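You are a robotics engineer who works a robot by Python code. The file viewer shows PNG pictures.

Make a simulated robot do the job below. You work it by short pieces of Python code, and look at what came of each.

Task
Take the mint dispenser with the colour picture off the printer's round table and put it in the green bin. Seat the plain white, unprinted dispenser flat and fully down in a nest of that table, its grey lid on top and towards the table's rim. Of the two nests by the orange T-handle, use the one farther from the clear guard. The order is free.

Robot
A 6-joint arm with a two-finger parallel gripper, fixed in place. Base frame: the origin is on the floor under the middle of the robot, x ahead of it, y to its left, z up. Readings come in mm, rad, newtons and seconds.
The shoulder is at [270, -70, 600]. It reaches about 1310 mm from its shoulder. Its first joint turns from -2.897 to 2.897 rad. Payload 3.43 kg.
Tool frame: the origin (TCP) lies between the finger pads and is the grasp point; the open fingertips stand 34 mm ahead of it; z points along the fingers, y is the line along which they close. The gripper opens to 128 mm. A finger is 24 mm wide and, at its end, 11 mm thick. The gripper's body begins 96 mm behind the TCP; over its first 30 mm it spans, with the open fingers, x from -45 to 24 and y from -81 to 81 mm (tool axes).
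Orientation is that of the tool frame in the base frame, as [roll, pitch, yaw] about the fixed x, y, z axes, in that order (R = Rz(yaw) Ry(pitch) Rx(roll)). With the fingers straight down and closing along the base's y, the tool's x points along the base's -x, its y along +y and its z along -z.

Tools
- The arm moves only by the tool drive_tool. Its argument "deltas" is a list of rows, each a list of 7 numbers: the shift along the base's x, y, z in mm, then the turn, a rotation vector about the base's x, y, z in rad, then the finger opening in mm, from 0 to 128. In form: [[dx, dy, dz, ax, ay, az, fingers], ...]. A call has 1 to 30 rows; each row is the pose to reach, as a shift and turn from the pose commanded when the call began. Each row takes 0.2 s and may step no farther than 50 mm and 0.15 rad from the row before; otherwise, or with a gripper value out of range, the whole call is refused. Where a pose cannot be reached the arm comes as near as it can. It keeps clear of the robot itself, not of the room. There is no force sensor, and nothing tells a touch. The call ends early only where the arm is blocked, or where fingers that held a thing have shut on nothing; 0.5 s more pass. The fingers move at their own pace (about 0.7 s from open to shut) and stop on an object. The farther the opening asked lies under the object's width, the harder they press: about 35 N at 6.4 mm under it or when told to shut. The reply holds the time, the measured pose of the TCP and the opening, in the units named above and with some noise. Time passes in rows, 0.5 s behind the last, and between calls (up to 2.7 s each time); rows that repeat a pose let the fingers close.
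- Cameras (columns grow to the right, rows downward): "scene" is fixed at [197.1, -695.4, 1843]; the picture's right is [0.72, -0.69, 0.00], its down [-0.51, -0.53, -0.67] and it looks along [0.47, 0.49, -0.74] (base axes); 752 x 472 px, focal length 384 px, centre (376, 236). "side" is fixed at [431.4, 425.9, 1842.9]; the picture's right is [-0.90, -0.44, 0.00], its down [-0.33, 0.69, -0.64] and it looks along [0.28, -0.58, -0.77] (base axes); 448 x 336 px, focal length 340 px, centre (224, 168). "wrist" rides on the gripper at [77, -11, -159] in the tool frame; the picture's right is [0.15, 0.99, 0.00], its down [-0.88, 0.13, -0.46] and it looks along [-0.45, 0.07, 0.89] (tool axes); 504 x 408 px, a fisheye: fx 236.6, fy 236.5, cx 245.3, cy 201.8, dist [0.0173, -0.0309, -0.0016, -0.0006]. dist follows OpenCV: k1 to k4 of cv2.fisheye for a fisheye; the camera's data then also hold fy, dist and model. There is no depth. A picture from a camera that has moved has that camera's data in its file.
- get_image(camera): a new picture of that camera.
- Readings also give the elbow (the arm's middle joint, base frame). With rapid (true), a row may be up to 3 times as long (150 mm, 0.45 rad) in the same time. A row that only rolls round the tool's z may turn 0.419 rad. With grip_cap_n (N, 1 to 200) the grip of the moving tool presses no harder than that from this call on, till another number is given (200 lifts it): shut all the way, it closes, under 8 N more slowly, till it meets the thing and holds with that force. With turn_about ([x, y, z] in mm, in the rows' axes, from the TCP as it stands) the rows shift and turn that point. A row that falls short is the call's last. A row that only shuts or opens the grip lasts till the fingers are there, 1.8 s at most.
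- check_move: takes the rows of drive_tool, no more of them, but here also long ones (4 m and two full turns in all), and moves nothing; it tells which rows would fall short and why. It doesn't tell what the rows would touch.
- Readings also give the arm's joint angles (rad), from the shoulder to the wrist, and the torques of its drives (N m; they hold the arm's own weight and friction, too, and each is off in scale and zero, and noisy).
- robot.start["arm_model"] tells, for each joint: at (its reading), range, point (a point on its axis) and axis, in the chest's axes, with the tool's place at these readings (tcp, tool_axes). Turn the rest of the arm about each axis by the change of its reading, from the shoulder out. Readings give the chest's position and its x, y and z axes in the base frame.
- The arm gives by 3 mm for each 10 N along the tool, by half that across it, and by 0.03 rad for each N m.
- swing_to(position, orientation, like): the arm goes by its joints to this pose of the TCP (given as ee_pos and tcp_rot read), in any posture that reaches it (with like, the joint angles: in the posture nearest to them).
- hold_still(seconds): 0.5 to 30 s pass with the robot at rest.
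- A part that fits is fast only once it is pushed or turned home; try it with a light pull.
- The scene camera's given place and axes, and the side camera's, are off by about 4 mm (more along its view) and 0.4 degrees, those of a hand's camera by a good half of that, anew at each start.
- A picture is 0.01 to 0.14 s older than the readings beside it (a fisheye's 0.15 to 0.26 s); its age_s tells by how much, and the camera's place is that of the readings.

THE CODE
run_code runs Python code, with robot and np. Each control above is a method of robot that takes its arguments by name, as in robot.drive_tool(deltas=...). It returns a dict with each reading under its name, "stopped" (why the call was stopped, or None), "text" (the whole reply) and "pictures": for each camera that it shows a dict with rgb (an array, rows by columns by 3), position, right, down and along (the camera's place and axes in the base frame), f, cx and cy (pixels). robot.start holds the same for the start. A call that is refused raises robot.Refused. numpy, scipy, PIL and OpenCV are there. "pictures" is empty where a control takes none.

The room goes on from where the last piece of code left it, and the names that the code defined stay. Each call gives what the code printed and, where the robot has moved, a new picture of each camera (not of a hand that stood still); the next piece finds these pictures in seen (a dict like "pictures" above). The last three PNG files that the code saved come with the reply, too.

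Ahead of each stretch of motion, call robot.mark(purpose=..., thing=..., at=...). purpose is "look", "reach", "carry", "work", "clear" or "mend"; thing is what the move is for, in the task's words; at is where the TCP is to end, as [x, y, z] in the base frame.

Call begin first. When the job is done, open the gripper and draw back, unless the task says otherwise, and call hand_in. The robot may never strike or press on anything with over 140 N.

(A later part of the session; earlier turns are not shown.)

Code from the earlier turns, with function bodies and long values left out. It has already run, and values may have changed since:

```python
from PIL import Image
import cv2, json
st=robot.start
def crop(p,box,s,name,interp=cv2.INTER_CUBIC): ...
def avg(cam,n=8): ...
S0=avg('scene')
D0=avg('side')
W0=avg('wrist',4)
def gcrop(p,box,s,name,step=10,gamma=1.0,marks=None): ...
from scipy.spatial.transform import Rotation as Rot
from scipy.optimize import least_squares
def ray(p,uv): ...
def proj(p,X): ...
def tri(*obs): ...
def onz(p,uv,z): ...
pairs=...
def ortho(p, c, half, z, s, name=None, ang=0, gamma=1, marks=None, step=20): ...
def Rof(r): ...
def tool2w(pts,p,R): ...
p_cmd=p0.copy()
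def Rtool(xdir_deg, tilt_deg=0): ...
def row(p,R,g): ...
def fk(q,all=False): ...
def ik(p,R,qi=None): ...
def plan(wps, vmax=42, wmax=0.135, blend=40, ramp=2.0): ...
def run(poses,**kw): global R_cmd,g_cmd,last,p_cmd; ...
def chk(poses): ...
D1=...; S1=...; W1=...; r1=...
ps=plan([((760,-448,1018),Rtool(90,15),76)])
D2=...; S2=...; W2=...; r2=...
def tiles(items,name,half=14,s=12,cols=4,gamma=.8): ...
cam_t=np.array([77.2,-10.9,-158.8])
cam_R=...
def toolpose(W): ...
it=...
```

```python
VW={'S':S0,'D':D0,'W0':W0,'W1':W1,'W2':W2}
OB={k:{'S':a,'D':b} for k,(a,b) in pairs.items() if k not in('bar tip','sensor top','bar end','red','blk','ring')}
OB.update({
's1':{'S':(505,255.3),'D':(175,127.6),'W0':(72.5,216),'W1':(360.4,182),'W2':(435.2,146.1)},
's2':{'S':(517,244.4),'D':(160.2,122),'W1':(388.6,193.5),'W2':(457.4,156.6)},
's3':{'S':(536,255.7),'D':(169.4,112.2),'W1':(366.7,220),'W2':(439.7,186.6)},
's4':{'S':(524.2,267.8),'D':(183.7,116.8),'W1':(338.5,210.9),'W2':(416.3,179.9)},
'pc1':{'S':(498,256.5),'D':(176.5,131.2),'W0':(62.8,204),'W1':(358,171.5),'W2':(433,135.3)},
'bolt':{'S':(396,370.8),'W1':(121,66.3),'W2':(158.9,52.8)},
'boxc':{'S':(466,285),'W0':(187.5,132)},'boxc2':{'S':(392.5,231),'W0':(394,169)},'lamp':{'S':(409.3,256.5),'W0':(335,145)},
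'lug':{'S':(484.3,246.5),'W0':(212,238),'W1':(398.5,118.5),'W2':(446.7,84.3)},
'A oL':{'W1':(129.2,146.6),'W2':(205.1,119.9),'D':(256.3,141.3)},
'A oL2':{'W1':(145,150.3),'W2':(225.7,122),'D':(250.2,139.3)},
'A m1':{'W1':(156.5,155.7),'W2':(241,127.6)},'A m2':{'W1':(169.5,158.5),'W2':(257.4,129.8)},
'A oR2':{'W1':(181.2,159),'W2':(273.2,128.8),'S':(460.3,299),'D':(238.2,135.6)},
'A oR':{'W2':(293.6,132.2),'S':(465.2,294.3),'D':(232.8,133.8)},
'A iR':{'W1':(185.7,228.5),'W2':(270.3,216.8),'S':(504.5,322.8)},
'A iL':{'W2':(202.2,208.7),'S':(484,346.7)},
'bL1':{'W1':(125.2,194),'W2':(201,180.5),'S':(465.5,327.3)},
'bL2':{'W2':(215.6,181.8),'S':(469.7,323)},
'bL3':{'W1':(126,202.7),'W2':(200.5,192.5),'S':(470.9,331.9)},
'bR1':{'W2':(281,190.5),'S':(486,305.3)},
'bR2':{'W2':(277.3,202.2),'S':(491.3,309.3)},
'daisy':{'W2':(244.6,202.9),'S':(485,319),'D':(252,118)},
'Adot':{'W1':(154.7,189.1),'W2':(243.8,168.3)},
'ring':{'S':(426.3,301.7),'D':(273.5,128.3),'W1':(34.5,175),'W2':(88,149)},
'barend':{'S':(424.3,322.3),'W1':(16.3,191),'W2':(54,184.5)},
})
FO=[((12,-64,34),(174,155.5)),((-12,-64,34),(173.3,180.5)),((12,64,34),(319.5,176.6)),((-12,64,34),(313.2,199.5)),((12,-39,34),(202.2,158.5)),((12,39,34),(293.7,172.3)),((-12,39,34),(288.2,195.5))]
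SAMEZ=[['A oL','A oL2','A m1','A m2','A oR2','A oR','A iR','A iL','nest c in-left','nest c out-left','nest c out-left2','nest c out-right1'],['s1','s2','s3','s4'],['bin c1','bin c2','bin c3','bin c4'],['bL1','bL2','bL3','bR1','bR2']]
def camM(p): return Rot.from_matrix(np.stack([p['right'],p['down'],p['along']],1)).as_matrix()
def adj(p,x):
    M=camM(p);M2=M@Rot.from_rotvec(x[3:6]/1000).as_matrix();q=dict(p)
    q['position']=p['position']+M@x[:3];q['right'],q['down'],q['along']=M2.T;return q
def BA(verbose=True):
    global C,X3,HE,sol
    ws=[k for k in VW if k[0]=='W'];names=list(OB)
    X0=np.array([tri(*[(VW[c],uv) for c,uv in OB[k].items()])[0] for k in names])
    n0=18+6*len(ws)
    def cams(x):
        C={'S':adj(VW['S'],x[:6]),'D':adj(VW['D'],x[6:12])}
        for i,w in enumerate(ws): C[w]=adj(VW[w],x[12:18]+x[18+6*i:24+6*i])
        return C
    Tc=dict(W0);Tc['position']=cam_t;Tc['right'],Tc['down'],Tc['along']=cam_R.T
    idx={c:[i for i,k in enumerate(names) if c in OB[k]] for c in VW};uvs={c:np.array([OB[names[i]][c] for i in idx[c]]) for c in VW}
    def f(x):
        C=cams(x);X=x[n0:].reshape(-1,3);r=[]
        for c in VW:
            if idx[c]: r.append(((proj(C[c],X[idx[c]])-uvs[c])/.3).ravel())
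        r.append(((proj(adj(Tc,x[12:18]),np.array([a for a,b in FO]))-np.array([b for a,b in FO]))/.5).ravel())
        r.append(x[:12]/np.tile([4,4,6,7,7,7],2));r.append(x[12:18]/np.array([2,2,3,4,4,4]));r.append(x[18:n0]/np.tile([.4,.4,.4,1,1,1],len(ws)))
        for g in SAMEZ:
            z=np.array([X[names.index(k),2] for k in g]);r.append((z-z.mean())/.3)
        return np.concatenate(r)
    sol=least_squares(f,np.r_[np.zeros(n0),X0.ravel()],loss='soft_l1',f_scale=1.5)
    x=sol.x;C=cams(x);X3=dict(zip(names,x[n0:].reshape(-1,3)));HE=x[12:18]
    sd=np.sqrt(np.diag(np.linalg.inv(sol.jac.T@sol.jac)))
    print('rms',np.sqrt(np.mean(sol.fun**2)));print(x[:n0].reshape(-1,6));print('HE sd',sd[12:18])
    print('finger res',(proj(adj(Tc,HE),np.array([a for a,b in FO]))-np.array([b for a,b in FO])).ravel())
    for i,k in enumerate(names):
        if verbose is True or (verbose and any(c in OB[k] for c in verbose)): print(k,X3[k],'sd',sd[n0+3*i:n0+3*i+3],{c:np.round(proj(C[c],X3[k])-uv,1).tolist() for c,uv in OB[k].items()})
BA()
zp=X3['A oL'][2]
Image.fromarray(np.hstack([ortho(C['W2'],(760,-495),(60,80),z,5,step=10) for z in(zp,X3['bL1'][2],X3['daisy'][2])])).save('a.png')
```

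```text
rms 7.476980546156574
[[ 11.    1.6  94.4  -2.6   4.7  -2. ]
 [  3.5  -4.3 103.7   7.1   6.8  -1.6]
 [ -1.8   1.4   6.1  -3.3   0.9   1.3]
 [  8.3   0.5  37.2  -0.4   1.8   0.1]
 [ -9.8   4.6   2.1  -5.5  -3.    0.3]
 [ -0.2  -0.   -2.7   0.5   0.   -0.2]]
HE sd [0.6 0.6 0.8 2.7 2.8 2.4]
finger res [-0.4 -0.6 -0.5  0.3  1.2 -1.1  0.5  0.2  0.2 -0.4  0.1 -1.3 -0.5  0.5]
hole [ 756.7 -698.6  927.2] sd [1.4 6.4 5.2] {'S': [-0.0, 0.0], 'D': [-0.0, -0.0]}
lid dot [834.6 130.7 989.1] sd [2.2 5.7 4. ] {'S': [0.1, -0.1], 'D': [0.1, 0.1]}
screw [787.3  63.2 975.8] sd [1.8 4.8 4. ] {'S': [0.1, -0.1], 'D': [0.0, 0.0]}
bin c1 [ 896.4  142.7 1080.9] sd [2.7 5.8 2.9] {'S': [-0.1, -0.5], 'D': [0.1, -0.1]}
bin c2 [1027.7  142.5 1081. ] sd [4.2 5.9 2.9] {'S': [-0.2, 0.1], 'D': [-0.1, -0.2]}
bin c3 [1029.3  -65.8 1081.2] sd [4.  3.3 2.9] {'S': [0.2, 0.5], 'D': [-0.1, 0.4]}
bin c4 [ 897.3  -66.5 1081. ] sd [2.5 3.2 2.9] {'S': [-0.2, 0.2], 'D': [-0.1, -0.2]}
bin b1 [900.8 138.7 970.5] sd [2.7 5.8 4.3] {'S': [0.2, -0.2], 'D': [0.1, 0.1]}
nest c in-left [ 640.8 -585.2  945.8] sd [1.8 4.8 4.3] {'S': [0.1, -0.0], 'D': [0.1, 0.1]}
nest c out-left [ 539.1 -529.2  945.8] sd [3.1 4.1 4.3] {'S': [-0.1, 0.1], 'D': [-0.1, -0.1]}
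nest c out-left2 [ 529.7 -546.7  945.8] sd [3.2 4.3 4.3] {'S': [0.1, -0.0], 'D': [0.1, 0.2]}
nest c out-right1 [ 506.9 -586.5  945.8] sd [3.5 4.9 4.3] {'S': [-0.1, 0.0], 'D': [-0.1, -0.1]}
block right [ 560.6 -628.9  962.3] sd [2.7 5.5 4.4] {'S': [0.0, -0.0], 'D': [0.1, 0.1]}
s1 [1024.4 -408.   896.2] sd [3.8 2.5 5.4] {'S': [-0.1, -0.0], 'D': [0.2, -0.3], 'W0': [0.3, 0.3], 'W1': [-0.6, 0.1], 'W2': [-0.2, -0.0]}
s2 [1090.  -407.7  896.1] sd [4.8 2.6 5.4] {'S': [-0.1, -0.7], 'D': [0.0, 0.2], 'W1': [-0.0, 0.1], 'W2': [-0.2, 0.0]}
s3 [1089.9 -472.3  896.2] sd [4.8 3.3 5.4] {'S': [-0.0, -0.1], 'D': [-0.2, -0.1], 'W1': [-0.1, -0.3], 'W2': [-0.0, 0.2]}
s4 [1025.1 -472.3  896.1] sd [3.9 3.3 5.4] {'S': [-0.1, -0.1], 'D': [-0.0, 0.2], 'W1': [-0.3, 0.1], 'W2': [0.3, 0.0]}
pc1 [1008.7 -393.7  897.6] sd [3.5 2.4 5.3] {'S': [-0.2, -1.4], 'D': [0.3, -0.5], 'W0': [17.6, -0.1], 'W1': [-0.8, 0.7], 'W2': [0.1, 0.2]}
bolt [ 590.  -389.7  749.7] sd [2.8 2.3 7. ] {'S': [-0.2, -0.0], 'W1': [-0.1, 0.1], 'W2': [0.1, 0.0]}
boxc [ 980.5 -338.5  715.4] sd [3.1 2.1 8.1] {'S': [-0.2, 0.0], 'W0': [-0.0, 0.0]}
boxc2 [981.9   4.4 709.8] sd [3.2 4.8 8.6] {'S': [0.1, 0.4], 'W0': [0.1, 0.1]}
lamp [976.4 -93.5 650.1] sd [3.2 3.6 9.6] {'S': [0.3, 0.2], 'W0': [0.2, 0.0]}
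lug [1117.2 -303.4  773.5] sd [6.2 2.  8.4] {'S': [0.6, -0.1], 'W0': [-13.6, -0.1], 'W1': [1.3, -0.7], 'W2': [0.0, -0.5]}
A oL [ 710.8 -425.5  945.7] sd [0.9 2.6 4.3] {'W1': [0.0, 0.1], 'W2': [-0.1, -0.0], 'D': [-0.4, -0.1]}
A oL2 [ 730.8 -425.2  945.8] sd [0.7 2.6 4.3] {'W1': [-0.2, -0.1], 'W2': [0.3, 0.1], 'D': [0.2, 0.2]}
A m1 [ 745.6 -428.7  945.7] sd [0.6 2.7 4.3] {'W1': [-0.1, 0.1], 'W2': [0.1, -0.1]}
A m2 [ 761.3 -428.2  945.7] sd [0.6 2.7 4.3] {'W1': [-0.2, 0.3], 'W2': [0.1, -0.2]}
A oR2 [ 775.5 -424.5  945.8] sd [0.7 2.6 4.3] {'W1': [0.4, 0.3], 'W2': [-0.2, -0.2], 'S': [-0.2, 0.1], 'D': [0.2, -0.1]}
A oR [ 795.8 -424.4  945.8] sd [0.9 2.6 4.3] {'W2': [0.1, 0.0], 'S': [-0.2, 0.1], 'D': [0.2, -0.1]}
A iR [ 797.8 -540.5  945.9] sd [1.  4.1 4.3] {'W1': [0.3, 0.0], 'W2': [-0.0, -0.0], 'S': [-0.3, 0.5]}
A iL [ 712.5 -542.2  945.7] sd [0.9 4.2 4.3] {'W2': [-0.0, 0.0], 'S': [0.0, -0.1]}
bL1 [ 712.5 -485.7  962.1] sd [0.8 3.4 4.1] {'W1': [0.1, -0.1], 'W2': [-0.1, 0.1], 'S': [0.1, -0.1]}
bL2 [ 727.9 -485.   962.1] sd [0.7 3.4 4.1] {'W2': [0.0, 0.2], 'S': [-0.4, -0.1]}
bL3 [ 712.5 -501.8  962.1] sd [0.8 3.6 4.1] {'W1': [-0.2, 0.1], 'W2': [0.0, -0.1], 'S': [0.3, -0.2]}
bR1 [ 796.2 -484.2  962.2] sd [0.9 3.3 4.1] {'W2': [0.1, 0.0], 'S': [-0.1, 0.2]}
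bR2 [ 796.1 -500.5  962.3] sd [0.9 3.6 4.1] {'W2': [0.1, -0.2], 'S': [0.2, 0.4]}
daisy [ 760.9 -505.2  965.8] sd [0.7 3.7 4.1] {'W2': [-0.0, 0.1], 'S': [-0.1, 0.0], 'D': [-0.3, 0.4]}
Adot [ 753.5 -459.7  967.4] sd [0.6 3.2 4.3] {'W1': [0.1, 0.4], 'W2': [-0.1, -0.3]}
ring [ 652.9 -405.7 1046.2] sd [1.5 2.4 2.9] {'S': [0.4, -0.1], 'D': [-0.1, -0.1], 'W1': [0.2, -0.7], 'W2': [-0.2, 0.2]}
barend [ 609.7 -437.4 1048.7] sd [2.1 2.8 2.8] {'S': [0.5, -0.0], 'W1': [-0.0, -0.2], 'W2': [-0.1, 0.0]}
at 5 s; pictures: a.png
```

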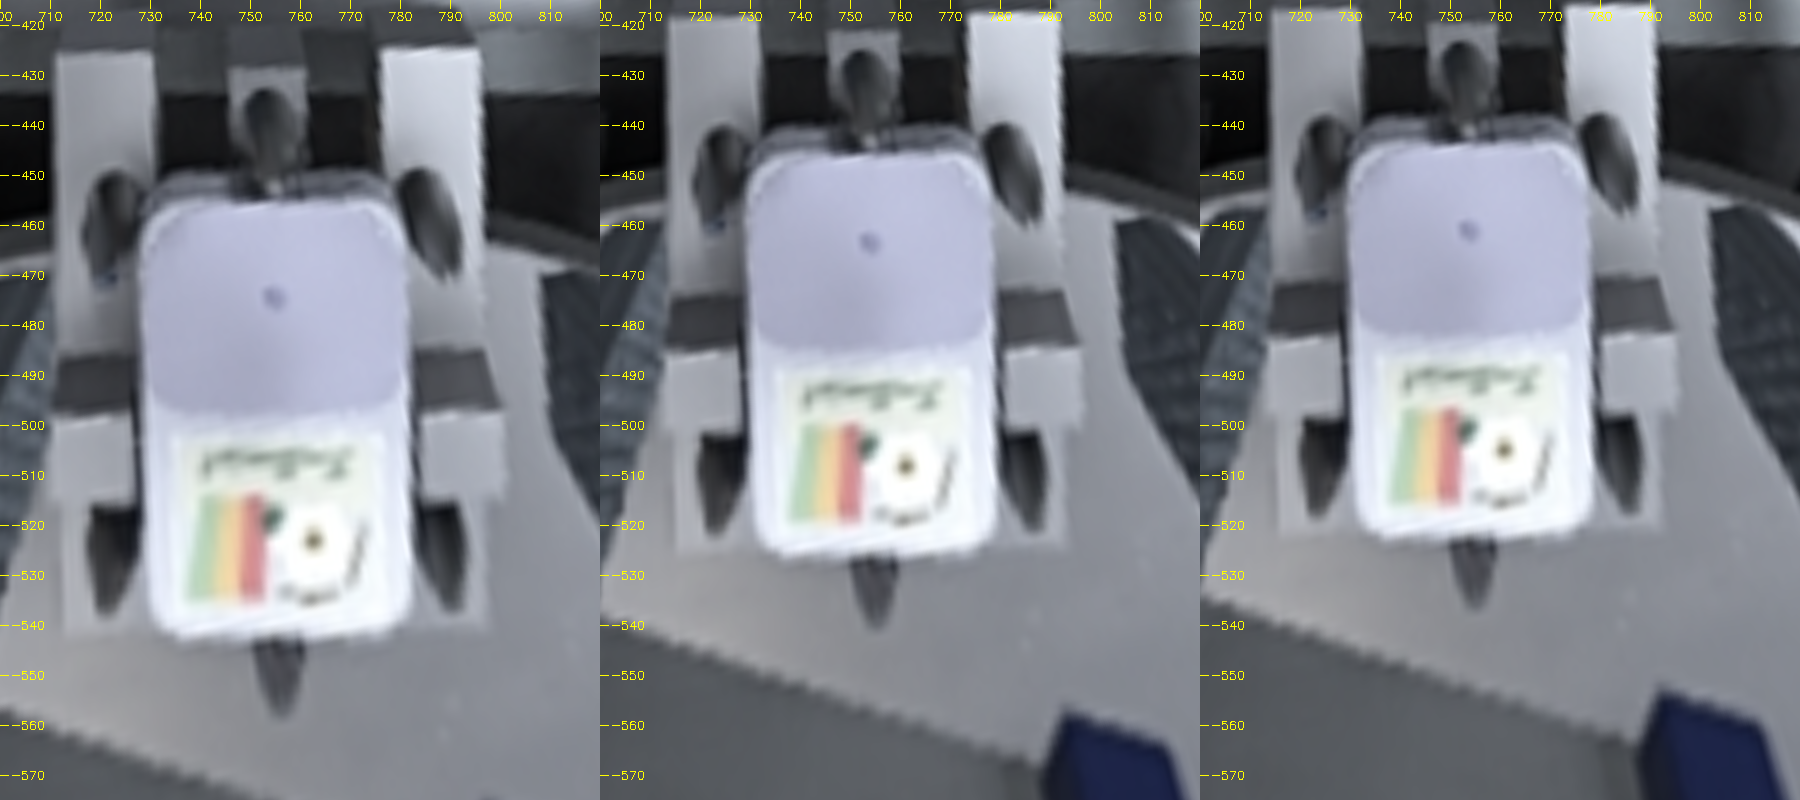

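```python
OB['s4']['W0']=OB['s1'].pop('W0');OB['pc1'].pop('W0')
OB['pc4']={'W0':(62.8,204),'W2':(406.3,185),'S':(525.2,273.8)}
BA()
zp=X3['A oL'][2]
Image.fromarray(np.hstack([ortho(C['W2'],(760,-495),(60,80),z,5,step=10) for z in(zp,X3['bL1'][2],X3['daisy'][2])])).save('a.png')
```

```text
rms 0.6871669182787791
[[ -0.5   4.2  -8.9  -0.2   1.3   4. ]
 [  1.2   2.  -15.4  -6.1   3.2  -1.8]
 [ -0.5   1.3   3.9  -3.3  -3.7  -2.5]
 [ -0.   -0.4  -0.2   0.5  -0.1   0.5]
 [  0.2   0.8   0.3  -3.7  -0.2   0. ]
 [  0.2  -0.8  -0.2   2.3   0.7  -0.7]]
HE sd [0.5 0.5 0.7 2.4 2.2 1.8]
finger res [ 0.2 -0.2  0.1  0.5  0.3 -0.4 -0.4  0.6  0.4  0.2 -0.6 -0.6 -1.2  0.9]
hole [ 759.7 -742.8  893.4] sd [1.4 2.6 2.5] {'S': [-0.0, 0.0], 'D': [-0.1, -0.1]}
lid dot [847.4 187.6 971. ] sd [1.9 2.6 2.2] {'S': [-0.0, 0.0], 'D': [-0.0, -0.0]}
screw [793.8 111.8 956.2] sd [1.7 2.3 2.1] {'S': [-0.0, 0.0], 'D': [-0.0, -0.0]}
bin c1 [ 917.8  200.  1073.5] sd [2.1 2.7 1.5] {'S': [0.0, -0.3], 'D': [0.1, -0.0]}
bin c2 [1065.7  200.1 1073.5] sd [2.5 2.8 1.5] {'S': [-0.1, 0.1], 'D': [-0.0, -0.1]}
bin c3 [1066.1  -34.  1073.6] sd [2.2 1.9 1.5] {'S': [0.2, 0.2], 'D': [-0.1, 0.3]}
bin c4 [ 917.5  -35.  1073.5] sd [1.7 1.8 1.5] {'S': [-0.2, 0.1], 'D': [-0.1, -0.2]}
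bin b1 [922.2 197.1 949.6] sd [2.1 2.7 2.3] {'S': [0.1, -0.1], 'D': [0.1, 0.1]}
nest c in-left [ 628.5 -615.1  918.5] sd [1.3 2.1 1.5] {'S': [0.0, -0.2], 'D': [0.3, -0.1]}
nest c out-left [ 514.5 -552.   918.5] sd [1.6 1.9 1.5] {'S': [-0.1, 0.1], 'D': [-0.1, -0.1]}
nest c out-left2 [ 503.9 -571.7  918.6] sd [1.7 2.  1.5] {'S': [0.1, -0.0], 'D': [0.1, 0.2]}
nest c out-right1 [ 478.2 -616.3  918.5] sd [1.8 2.2 1.5] {'S': [-0.0, -0.0], 'D': [-0.0, -0.1]}
block right [ 538.8 -664.2  935.6] sd [1.6 2.4 2.2] {'S': [0.1, -0.0], 'D': [0.1, 0.1]}
s1 [1062.2 -416.3  859.1] sd [1.6 1.2 1.9] {'S': [-0.0, 0.1], 'D': [-0.1, -0.2], 'W1': [-0.0, -0.0], 'W2': [0.0, -0.0]}
s2 [1135.1 -416.2  859.1] sd [1.9 1.2 1.9] {'S': [-0.1, -0.5], 'D': [-0.0, 0.2], 'W1': [0.0, 0.1], 'W2': [-0.2, 0.1]}
s3 [1134.9 -488.9  859.2] sd [2.  1.5 1.9] {'S': [0.0, 0.0], 'D': [-0.2, -0.2], 'W1': [-0.0, -0.5], 'W2': [-0.0, 0.2]}
s4 [1062.1 -489.1  859.1] sd [1.5 1.5 1.9] {'S': [0.1, 0.1], 'D': [-0.0, 0.1], 'W1': [-0.0, -0.0], 'W2': [0.3, -0.1], 'W0': [-0.2, -0.1]}
pc1 [1046.2 -400.9  857.3] sd [1.8 1.2 2.3] {'S': [0.1, -0.8], 'D': [-0.2, -0.0], 'W1': [-0.1, 0.1], 'W2': [-0.2, -0.2]}
bolt [ 570.8 -395.2  701.5] sd [1.4 1.2 2.8] {'S': [-0.0, 0.1], 'W1': [-0.3, -0.0], 'W2': [0.3, -0.0]}
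boxc [ 969.  -357.2  721.2] sd [1.1 0.9 3.1] {'S': [0.3, -0.1], 'W0': [0.1, -0.1]}
boxc2 [968.8   8.9 721. ] sd [1.6 3.1 4. ] {'S': [-0.0, -0.1], 'W0': [-0.0, -0.0]}
lamp [964.  -93.3 652.6] sd [1.5 2.2 4.6] {'S': [0.0, 0.0], 'W0': [0.0, 0.0]}
lug [1152.6 -300.4  733.7] sd [3.2 1.  4. ] {'S': [-0.2, 0.2], 'W0': [0.2, 0.1], 'W1': [-0.0, 0.2], 'W2': [-0.0, 0.1]}
A oL [ 706.8 -436.2  918.5] sd [0.6 1.1 1.5] {'W1': [0.1, 0.0], 'W2': [-0.1, 0.0], 'D': [-0.3, -0.1]}
A oL2 [ 729.4 -435.7  918.5] sd [0.6 1.1 1.5] {'W1': [-0.2, -0.1], 'W2': [0.2, 0.1], 'D': [0.3, 0.2]}
A m1 [ 746.  -439.6  918.5] sd [0.5 1.1 1.5] {'W1': [-0.1, 0.1], 'W2': [0.0, -0.1]}
A m2 [ 763.7 -439.1  918.5] sd [0.5 1.1 1.5] {'W1': [-0.2, 0.3], 'W2': [0.1, -0.2]}
A oR2 [ 779.7 -434.8  918.6] sd [0.5 1.1 1.5] {'W1': [0.5, 0.3], 'W2': [-0.1, -0.2], 'S': [-0.4, 0.2], 'D': [0.3, -0.1]}
A oR [ 802.6 -434.6  918.5] sd [0.5 1.1 1.5] {'W2': [0.2, 0.1], 'S': [-0.4, 0.1], 'D': [0.3, -0.1]}
A iR [ 804.8 -565.2  918.6] sd [0.6 1.7 1.5] {'W1': [0.2, 0.1], 'W2': [-0.0, -0.0], 'S': [-0.3, 0.3]}
A iL [ 708.8 -567.4  918.6] sd [0.8 1.8 1.5] {'W2': [-0.0, -0.1], 'S': [0.1, 0.0]}
bL1 [ 708.9 -503.9  937. ] sd [0.7 1.4 1.5] {'W1': [0.1, -0.1], 'W2': [-0.1, 0.1], 'S': [0.0, -0.0]}
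bL2 [ 726.3 -503.1  937. ] sd [0.6 1.5 1.5] {'W2': [0.1, 0.2], 'S': [-0.4, -0.0]}
bL3 [ 708.9 -522.1  937. ] sd [0.7 1.5 1.5] {'W1': [-0.2, 0.1], 'W2': [0.0, -0.1], 'S': [0.3, -0.1]}
bR1 [ 803.1 -501.9  937. ] sd [0.6 1.4 1.5] {'W2': [0.1, 0.1], 'S': [-0.2, 0.1]}
bR2 [ 803.  -520.3  937.1] sd [0.6 1.5 1.5] {'W2': [0.1, -0.1], 'S': [0.1, 0.2]}
daisy [ 763.5 -525.8  940.8] sd [0.6 1.6 1.6] {'W2': [0.0, 0.1], 'S': [-0.1, 0.1], 'D': [-0.1, 0.2]}
Adot [ 755.1 -474.4  943.1] sd [0.5 1.7 2.1] {'W1': [0.1, 0.5], 'W2': [-0.1, -0.3]}
ring [ 642.4 -414.  1032.2] sd [1.  1.1 1.2] {'S': [0.2, -0.1], 'D': [-0.2, 0.1], 'W1': [0.1, -0.5], 'W2': [-0.1, 0.3]}
barend [ 593.6 -449.7 1035.3] sd [1.2 1.3 1.1] {'S': [0.2, 0.0], 'W1': [-0.1, -0.1], 'W2': [0.0, 0.0]}
pc4 [1046.5 -504.8  858. ] sd [1.6 1.7 2. ] {'W0': [-0.1, -0.2], 'W2': [0.1, -0.3], 'S': [0.7, -0.2]}
at 5 s; pictures: a.png
```

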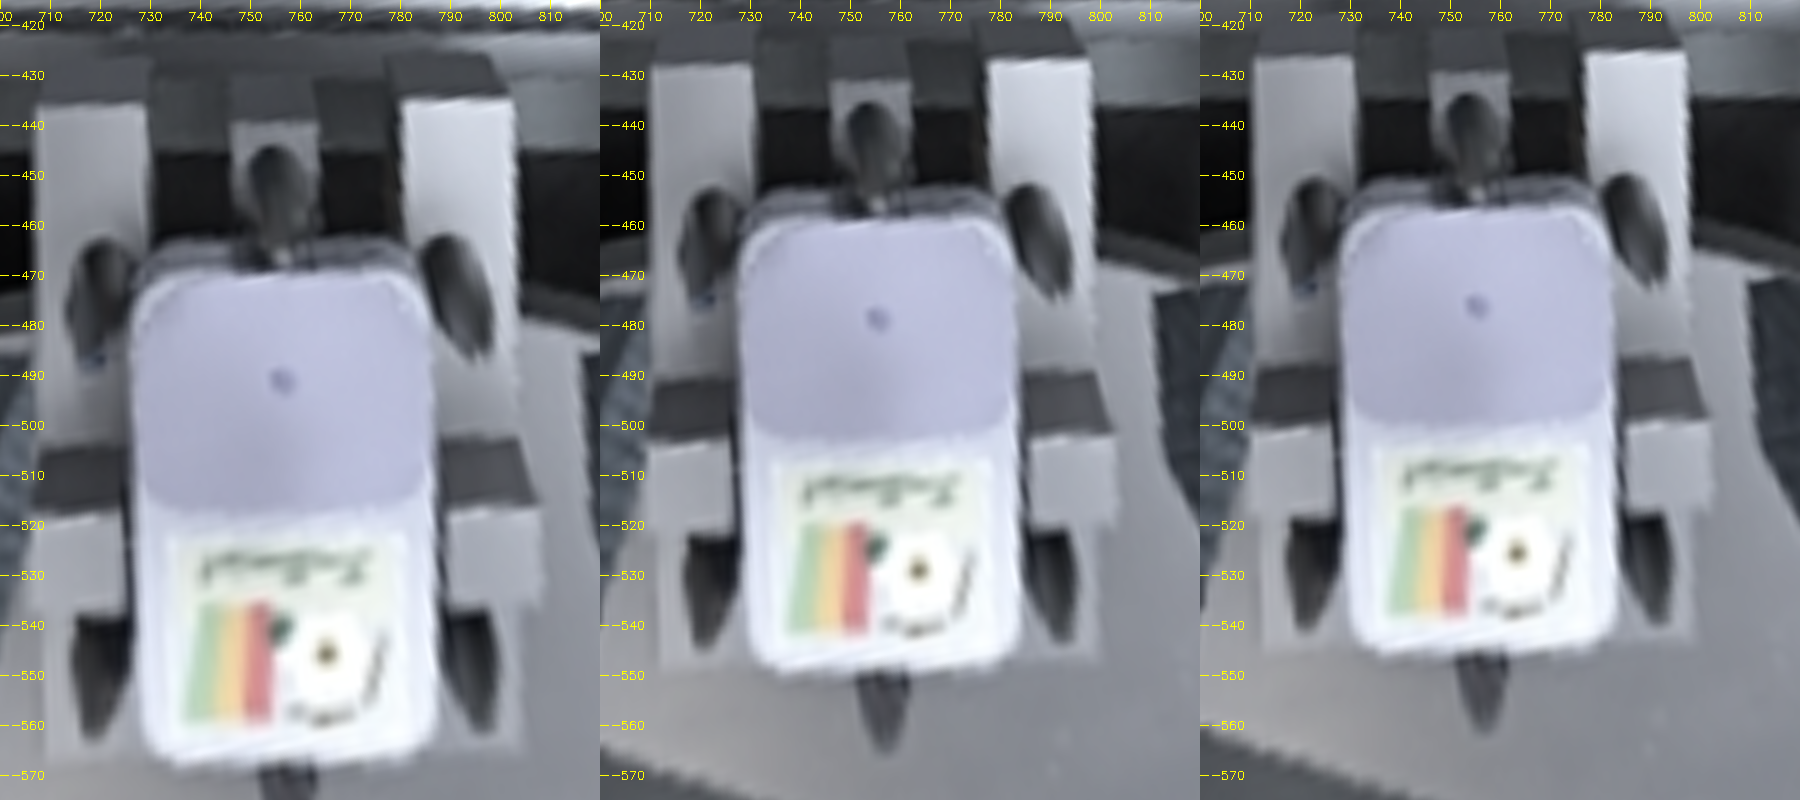

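```python
Image.fromarray(np.vstack([ortho(C['W2'],(700,-470),(130,75),1035,4,step=10),ortho(C['S'],(700,-470),(130,75),1035,4,step=10)])).save('a.png')
gcrop(W2,(40,160,300,270),6,'b.png',gamma=.8)
for uv in [(188.5,214.2),(258,239.3),(264.5,235.2),(279,240.3)]: print([onz(C['W2'],uv,z) for z in(1005,1010)])
for uv in [(498,299),(462,315)]: print('S',[onz(C['S'],uv,z) for z in(1000,1005,1010)])
print(tri((C['W2'],(264.5,235.2)),(C['D'],(246.5,107.3))),tri((C['W2'],(279,240.3)),(C['D'],(243.2,105))))
print('pin tip L',tri((C['W2'],(212.3,161.5)),(C['W1'],(129.6,182))),'pin tip mid',tri((C['W2'],(247,150.5)),(C['S'],(460.8,302.1))))
```

```text
[array([ 709.7, -490.9, 1005. ]), array([ 710.9, -485.5, 1010. ])]
[array([ 777.8, -513. , 1005. ]), array([ 776.7, -506.9, 1010. ])]
[array([ 782.8, -505.6, 1005. ]), array([ 781.5, -499.8, 1010. ])]
[array([ 798.5, -510.7, 1005. ]), array([ 796.7, -504.7, 1010. ])]
S [array([ 799.4, -526.5, 1000. ]), array([ 795.8, -527.6, 1005. ]), array([ 792.2, -528.6, 1010. ])]
S [array([ 694.3, -490.6, 1000. ]), array([ 691.4, -491.8, 1005. ]), array([ 688.4, -493.1, 1010. ])]
(array([ 784.2, -512. ,  999.4]), array([-0. , -0.1,  0. , -0. ])) (array([ 801.9, -521.3,  996.5]), array([0.1, 0.3, 0. , 0.1]))
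pin tip L (array([ 722. , -467.1,  949.8]), array([-0.1, -0.2,  0.1,  0.2])) pin tip mid (array([ 755.3, -450.4,  947.5]), array([ 0.2,  0.2, -0.1,  0. ]))
at 5 s; pictures: a.png, b.png
```

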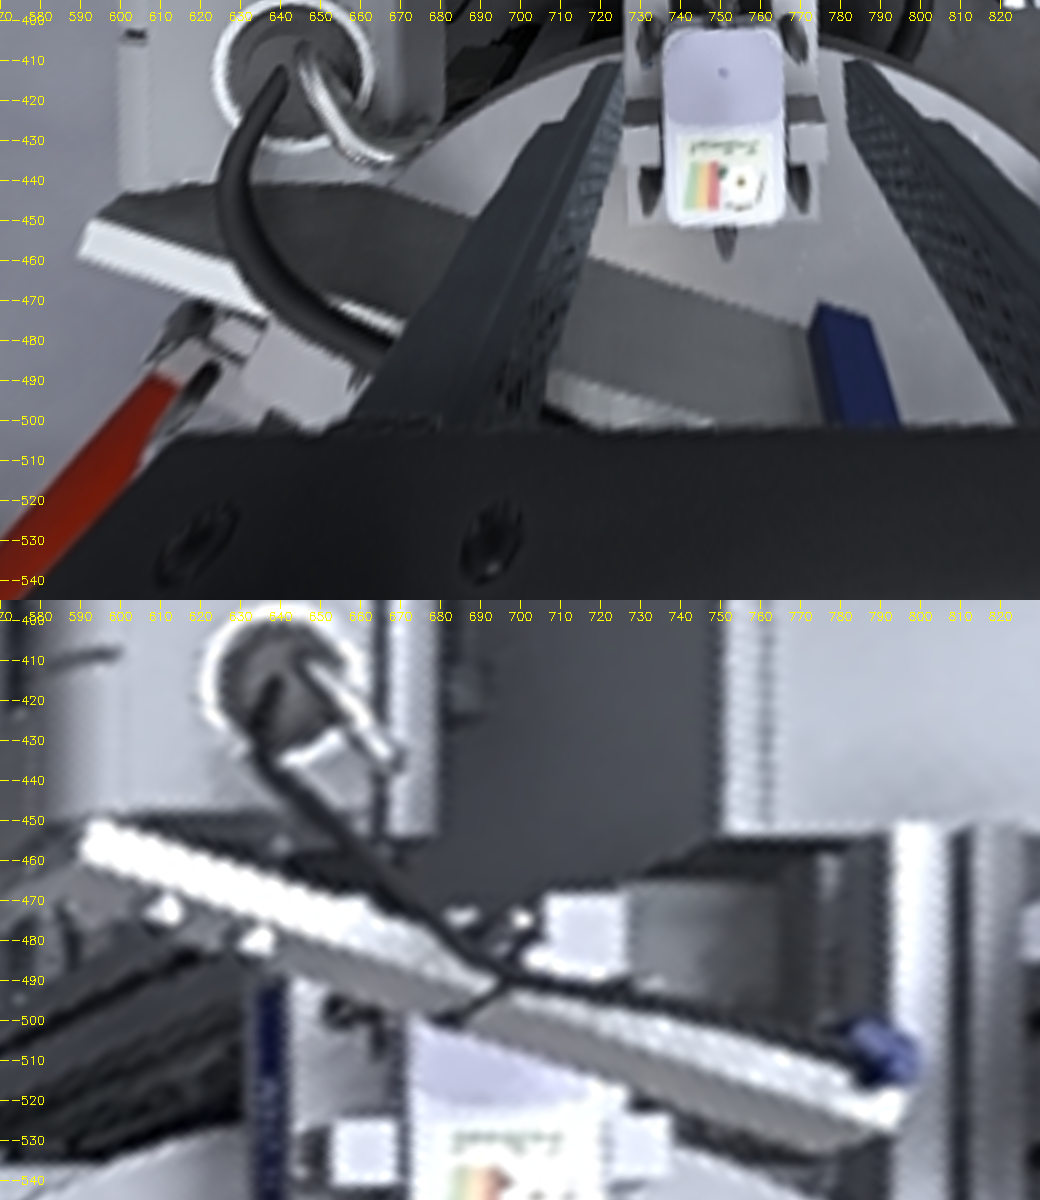

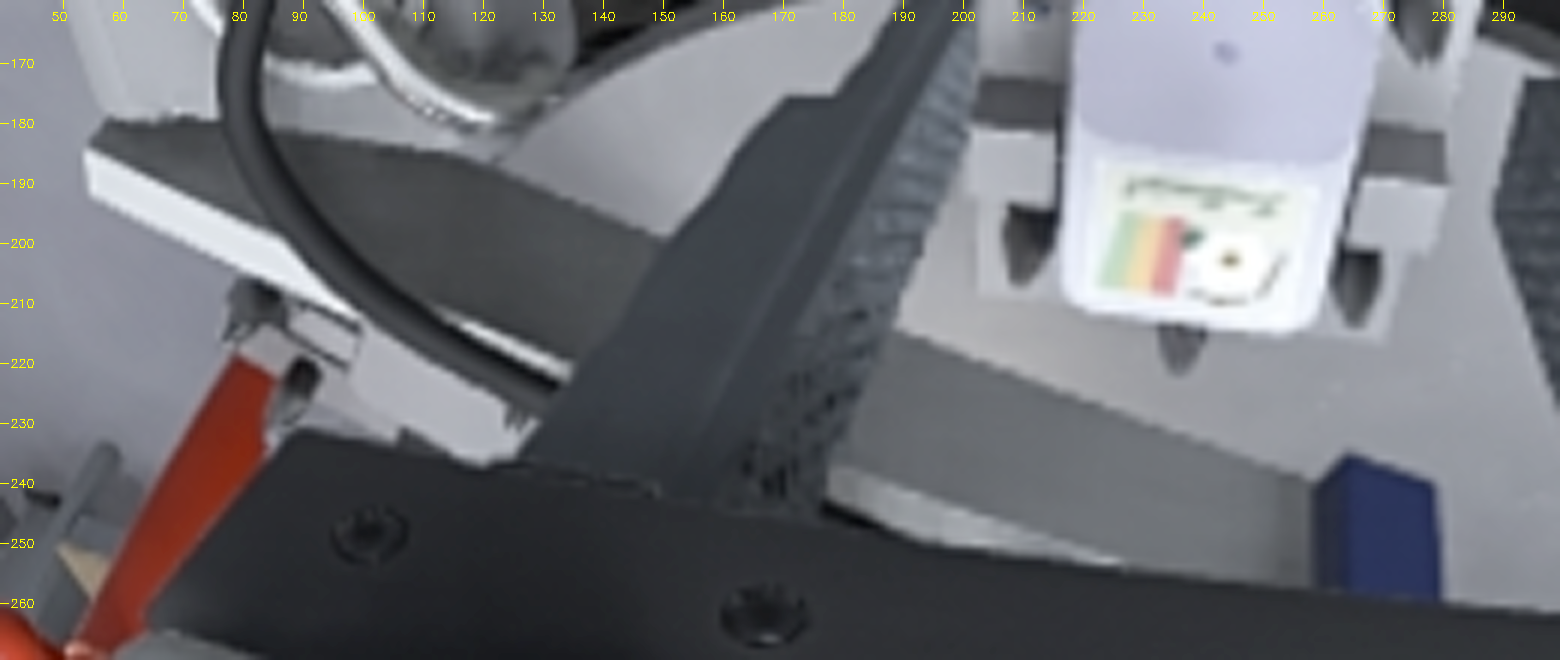

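```python
def TC():
    Tc=dict(W0);Tc['position']=cam_t;Tc['right'],Tc['down'],Tc['along']=cam_R.T;return adj(Tc,HE)
def onx(p,uv,x,ax=0):
    o,d=ray(p,uv);return o+d*(x-o[ax])/d[ax]
print([onx(TC(),uv,12) for uv in [(191,159),(178,175),(169.5,176),(158,191),(127,235),(301,172.5),(317,194),(324,196),(364,262)]])
off=np.array([-3,1.3,2.6])
RA=Rtool(90.7,18.2)
def tip2tcp(t,R): return np.array(t,float)-34*R[:,2]
ps=plan([(tip2tcp((755.5,-481.7,958),RA)-off,RA,68)],vmax=25)
if chk(ps):
    run(ps)
    r3=last;W3=avg('wrist');S3=avg('scene');D3=avg('side')
    p,R=toolpose(W3);print('tip',p+34*R[:,2],p-p_cmd)
    gcrop(W3,(175,100,320,250),8,'a.png',gamma=.9,step=5)
    gcrop(S3,(420,250,510,355),11,'b.png',step=5)
```

```text
[array([ 12. , -48. ,  29.4]), array([ 12. , -49. ,  -8.1]), array([ 12. , -54.1, -11.6]), array([ 12. , -53.9, -35.7]), array([ 12. , -53.5, -80.4]), array([12. , 46.5, 35.3]), array([12. , 49.4, -7.4]), array([12. , 54.4, -9. ]), array([ 12. ,  54.6, -79.9])]
4 every row is in reach
time_s: 6.4
ee_pos: [757.0, -471.0, 989.0]
tcp_rot: [-3.137, 0.315, 1.584]
gripper_width: 69.0
joint angles: [0.585, 0.093, 0.0, 1.438, -0.264, 1.435, 0.986]
joint torques: [-0.32, -33.59, 0.55, -16.22, -0.6, -0.14, -0.25]
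elbow: [351.9, -124.8, 1164.2]
joints allow a turn about the tool's z of: [1.92, -3.84]
chest position: [270.9, -0.4, 598.0]
chest axes: [[1.0, 0.0, -0.0016], [0.0, 1.0, 0.0015], [0.0016, -0.0015, 1.0]]
cmd [ 758.4 -472.4  987.7] err [-1.4  1.4  1.3] rot err mrad [ 2.6  4.4 -0.4]
tip [ 757.  -480.7  957.8] [-1.4  2.2  2.4]
at 6 s; pictures: scene, wrist, side, a.png, b.png
```

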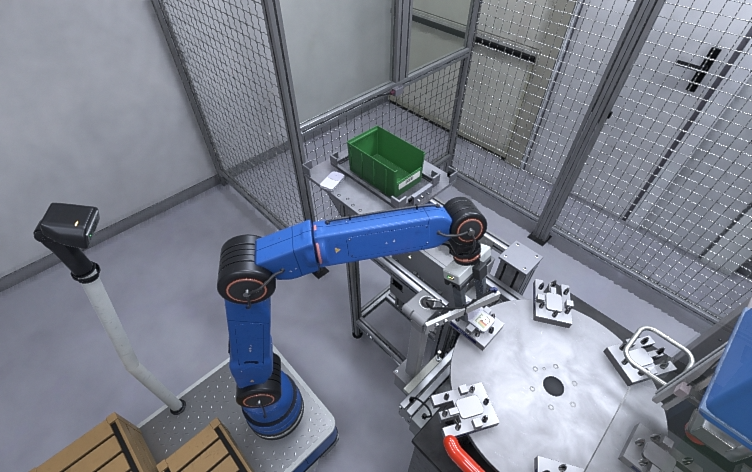

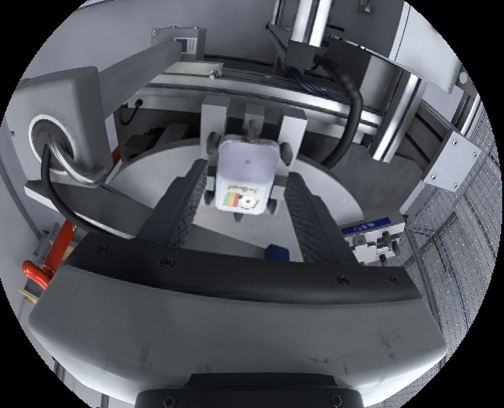

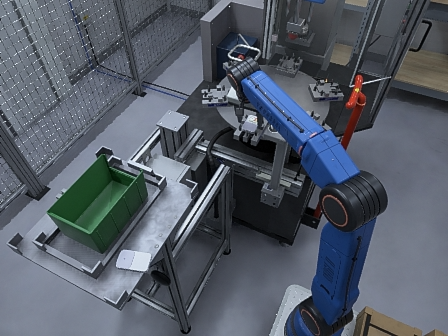

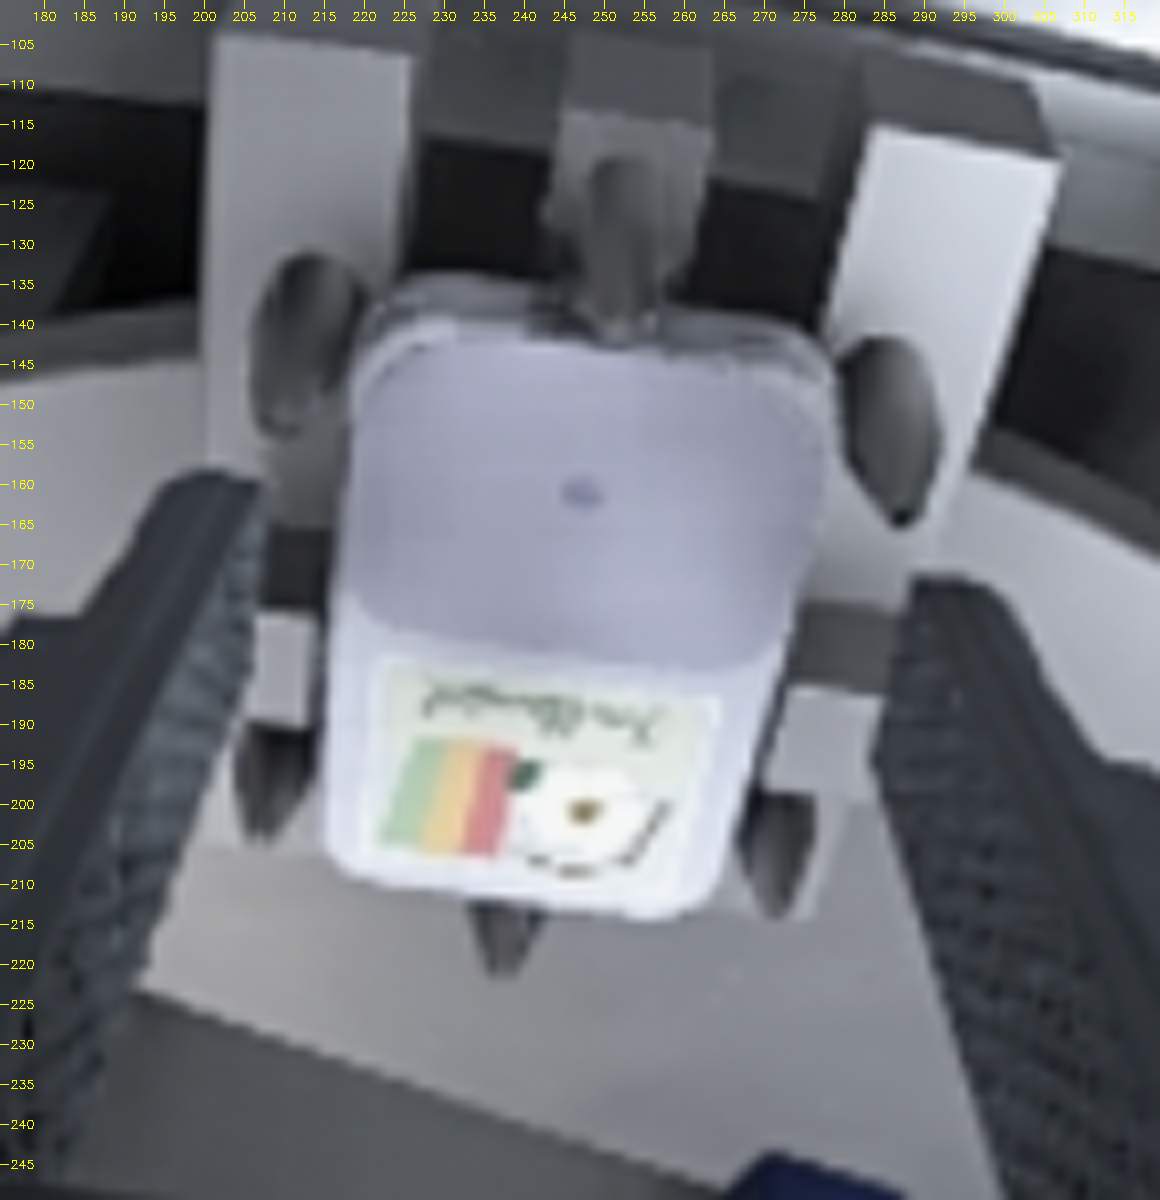

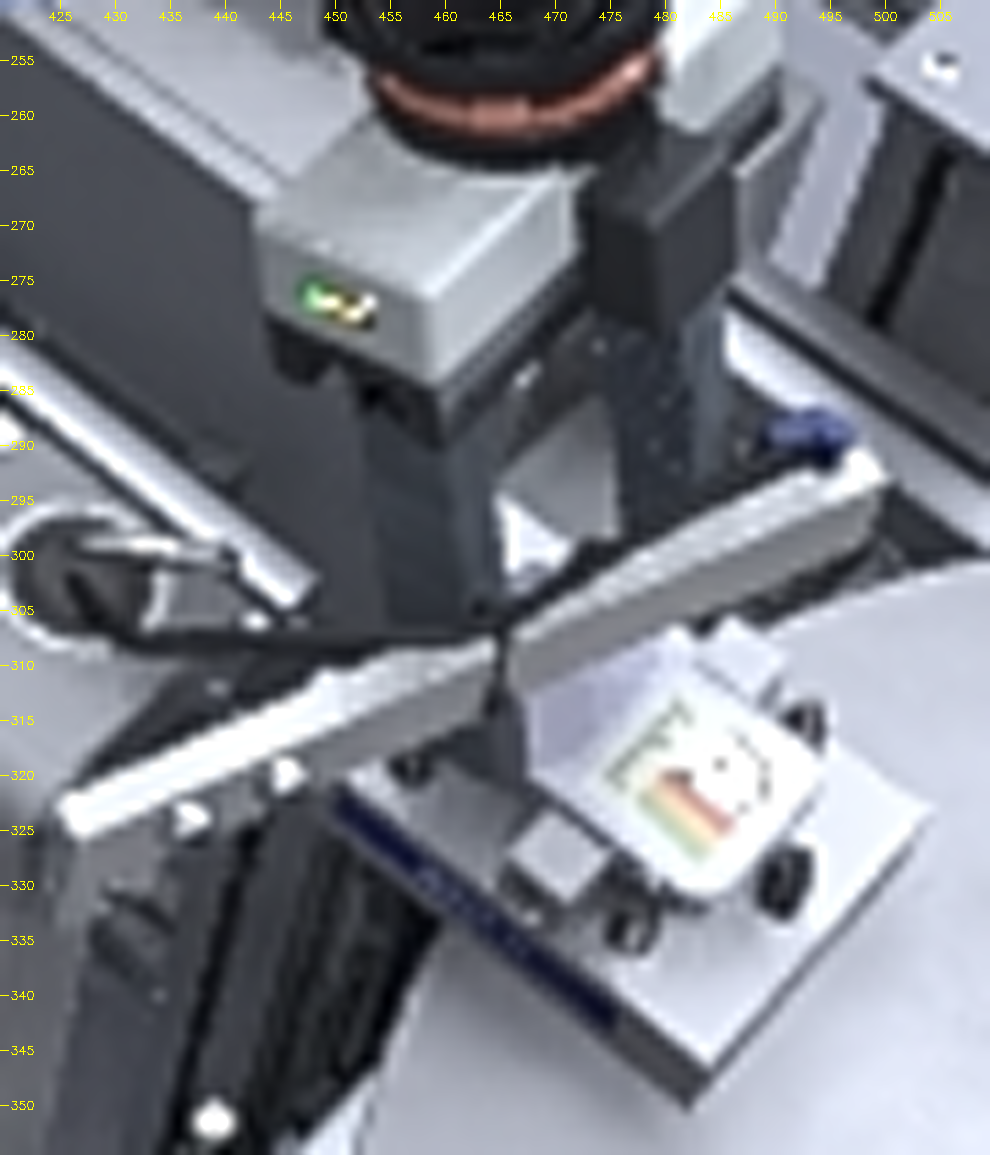

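```python
VW['W3']=W3
for k,uv in {'A oL':(201,103.8),'A oL2':(226.2,106.3),'A m1':(244.7,113.2),'A m2':(263.7,115.6),'A oR2':(283,115),'A oR':(307,119.5),'daisy':(247.4,200.8),'Adot':(247.2,161),'bL2':(213.8,176.3),'A iR':(276,214.7)}.items(): OB[k]['W3']=uv
OB['pinL']={'W1':(129.6,182),'W2':(212.3,161.3),'W3':(209.5,152.5)}
OB['pinR']={'W2':(276.8,169.5),'W3':(287,163.8),'D':(240,124.8)}
FO+=[((12,34.5,34),(288.5,171.5)),((-12,34.5,34),(283.2,195)),((12,-34.5,34),(207.5,159.3))]
BA(['W3'])
def truetool(c):
    T_=TC();R=camM(c)@camM(T_).T;return c['position']-R@T_['position'],R
p,R=truetool(C['W3']);print('tip',p+34*R[:,2])
def fing(p,R,g):
    o=[]
    for s in(1,-1):
        a=s*g/2;b=s*(g/2+10);c=s*(g/2+15.5)
        o.append(tool2w([[12,a,34],[-12,a,34],[-12,b,34],[12,b,34],[12,a,34]],p,R))
        for x in(12,-12):
            o.append(tool2w([[x,a,34],[x,a,-80],[x,c,-80],[x,c,-9],[x,b,-9],[x,b,34]],p,R))
    return o
gcrop(S3,(440,280,500,340),18,'a.png',step=5,gamma=.7,marks=[proj(C['S'],m) for m in fing(p,R,69)])
gcrop(D3,(222,100,272,150),20,'b.png',step=5,gamma=.7,marks=[proj(C['D'],m) for m in fing(p,R,69)])
```

```text
rms 0.6872935434758574
[[ -0.3   4.5  -5.6   0.1   1.5   3.8]
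 [  1.2   2.1 -12.3  -5.9   3.   -1.7]
 [ -0.7   1.1   4.3  -4.   -3.2  -2.2]
 [  0.   -0.4  -0.3   0.5  -0.1   0.5]
 [  0.3   0.7   0.3  -3.    0.1   0.1]
 [  0.6  -1.1  -0.3   3.    0.9  -0.5]
 [ -0.4   0.1   0.1  -0.1  -0.4  -0.2]]
HE sd [0.5 0.5 0.6 2.4 2.2 1.6]
finger res [ 0.2 -0.2  0.   0.5  0.5 -0.4 -0.1  0.6  0.4  0.1 -0.4 -0.6 -1.   0.9 -0.2 -0.7 -0.8  0.7  0.4 -0. ]
A oL [ 707.2 -435.7  918.7] sd [0.5 0.8 1.3] {'W1': [0.0, 0.0], 'W2': [-0.3, 0.1], 'D': [-0.2, -0.0], 'W3': [0.1, -0.1]}
A oL2 [ 729.7 -435.1  918.7] sd [0.5 0.8 1.3] {'W1': [-0.2, -0.1], 'W2': [0.2, 0.1], 'D': [0.4, 0.2], 'W3': [0.1, -0.0]}
A m1 [ 746.5 -439.1  918.7] sd [0.4 0.8 1.3] {'W1': [0.1, 0.2], 'W2': [0.2, 0.1], 'W3': [-0.2, -0.2]}
A m2 [ 763.8 -438.5  918.6] sd [0.4 0.8 1.3] {'W1': [-0.3, 0.3], 'W2': [-0.0, -0.2], 'W3': [0.2, 0.0]}
A oR2 [ 780.2 -434.3  918.8] sd [0.4 0.8 1.3] {'W1': [0.6, 0.4], 'W2': [0.0, -0.1], 'S': [-0.3, 0.2], 'D': [0.2, -0.1], 'W3': [-0.2, -0.1]}
A oR [ 802.8 -433.9  918.7] sd [0.5 0.8 1.3] {'W2': [0.2, -0.0], 'S': [-0.5, 0.1], 'D': [0.3, -0.0], 'W3': [-0.0, 0.1]}
A iR [ 805.  -564.1  918.8] sd [0.6 1.4 1.3] {'W1': [0.2, 0.1], 'W2': [-0.0, -0.0], 'S': [-0.3, 0.3], 'W3': [-0.0, 0.0]}
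bL2 [ 726.5 -502.1  937.1] sd [0.5 1.1 1.3] {'W2': [-0.0, 0.0], 'S': [-0.5, -0.0], 'W3': [0.1, 0.1]}
daisy [ 763.8 -525.   941. ] sd [0.5 1.3 1.4] {'W2': [-0.0, 0.1], 'S': [-0.1, 0.1], 'D': [-0.1, 0.2], 'W3': [0.0, -0.0]}
Adot [ 755.4 -473.4  943.4] sd [0.4 1.4 1.8] {'W1': [0.1, 0.4], 'W2': [-0.1, -0.4], 'W3': [-0.0, 0.0]}
pinL [ 722.5 -465.7  950.4] sd [0.5 1.4 1.8] {'W1': [0.0, -0.1], 'W2': [-0.0, -0.3], 'W3': [0.0, 0.3]}
pinR [ 790.8 -469.9  942.3] sd [1.4 3.7 5.4] {'W2': [0.3, 0.1], 'W3': [-0.3, -0.2], 'D': [-0.0, -0.3]}
tip [ 756.6 -480.9  957.8]
at 6 s; pictures: a.png, b.png
```

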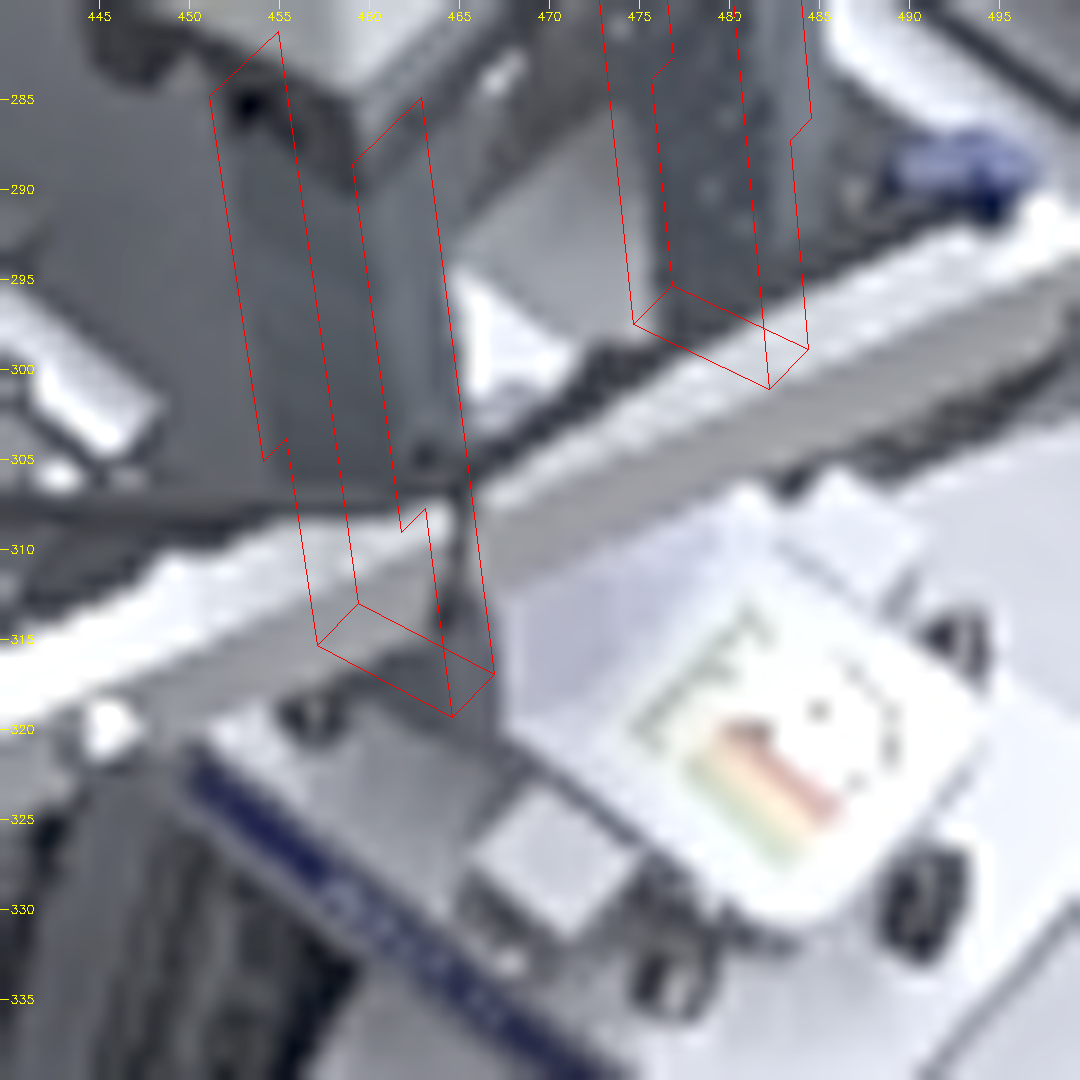

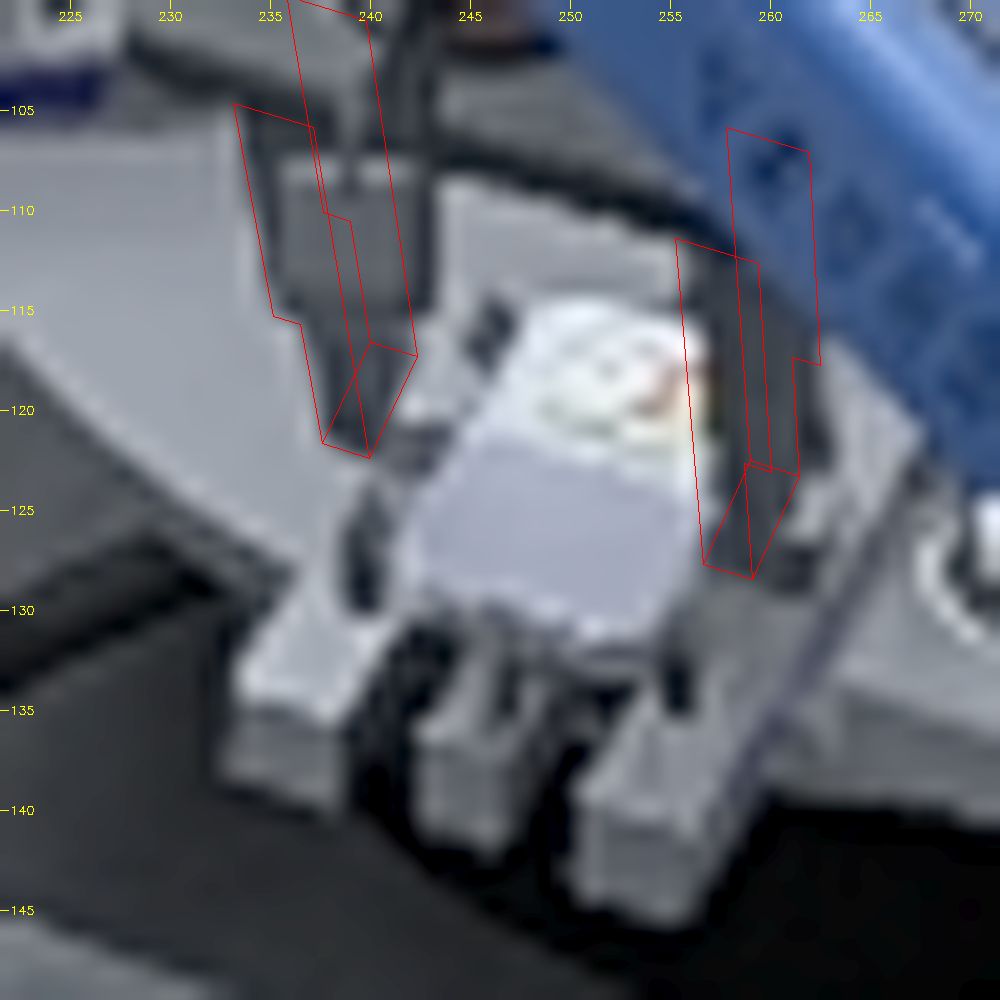

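```python
it=[]
for n,S,D,g in(('W0',S0,D0,128),('W1',S1,D1,81),('W2',S2,D2,78),('W3',S3,D3,69)):
    p,R=truetool(C[n])
    for s in(-1,1):
        if n=='W0': it.append((n+'S',S,proj(C['S'],p+R@[12,s*(g/2+5),34])))
        elif n=='W1' or (n=='W3' and s==-1): it.append((n+'S',S,proj(C['S'],p+R@[-12,s*(g/2+5),34])))
        if n!='W1': it.append((n+'D',D,proj(C['D'],p+R@[12,s*(g/2+5),34])))
tiles(it,'a.png',half=10,s=17)
```

```text
at 6 s; pictures: a.png
```

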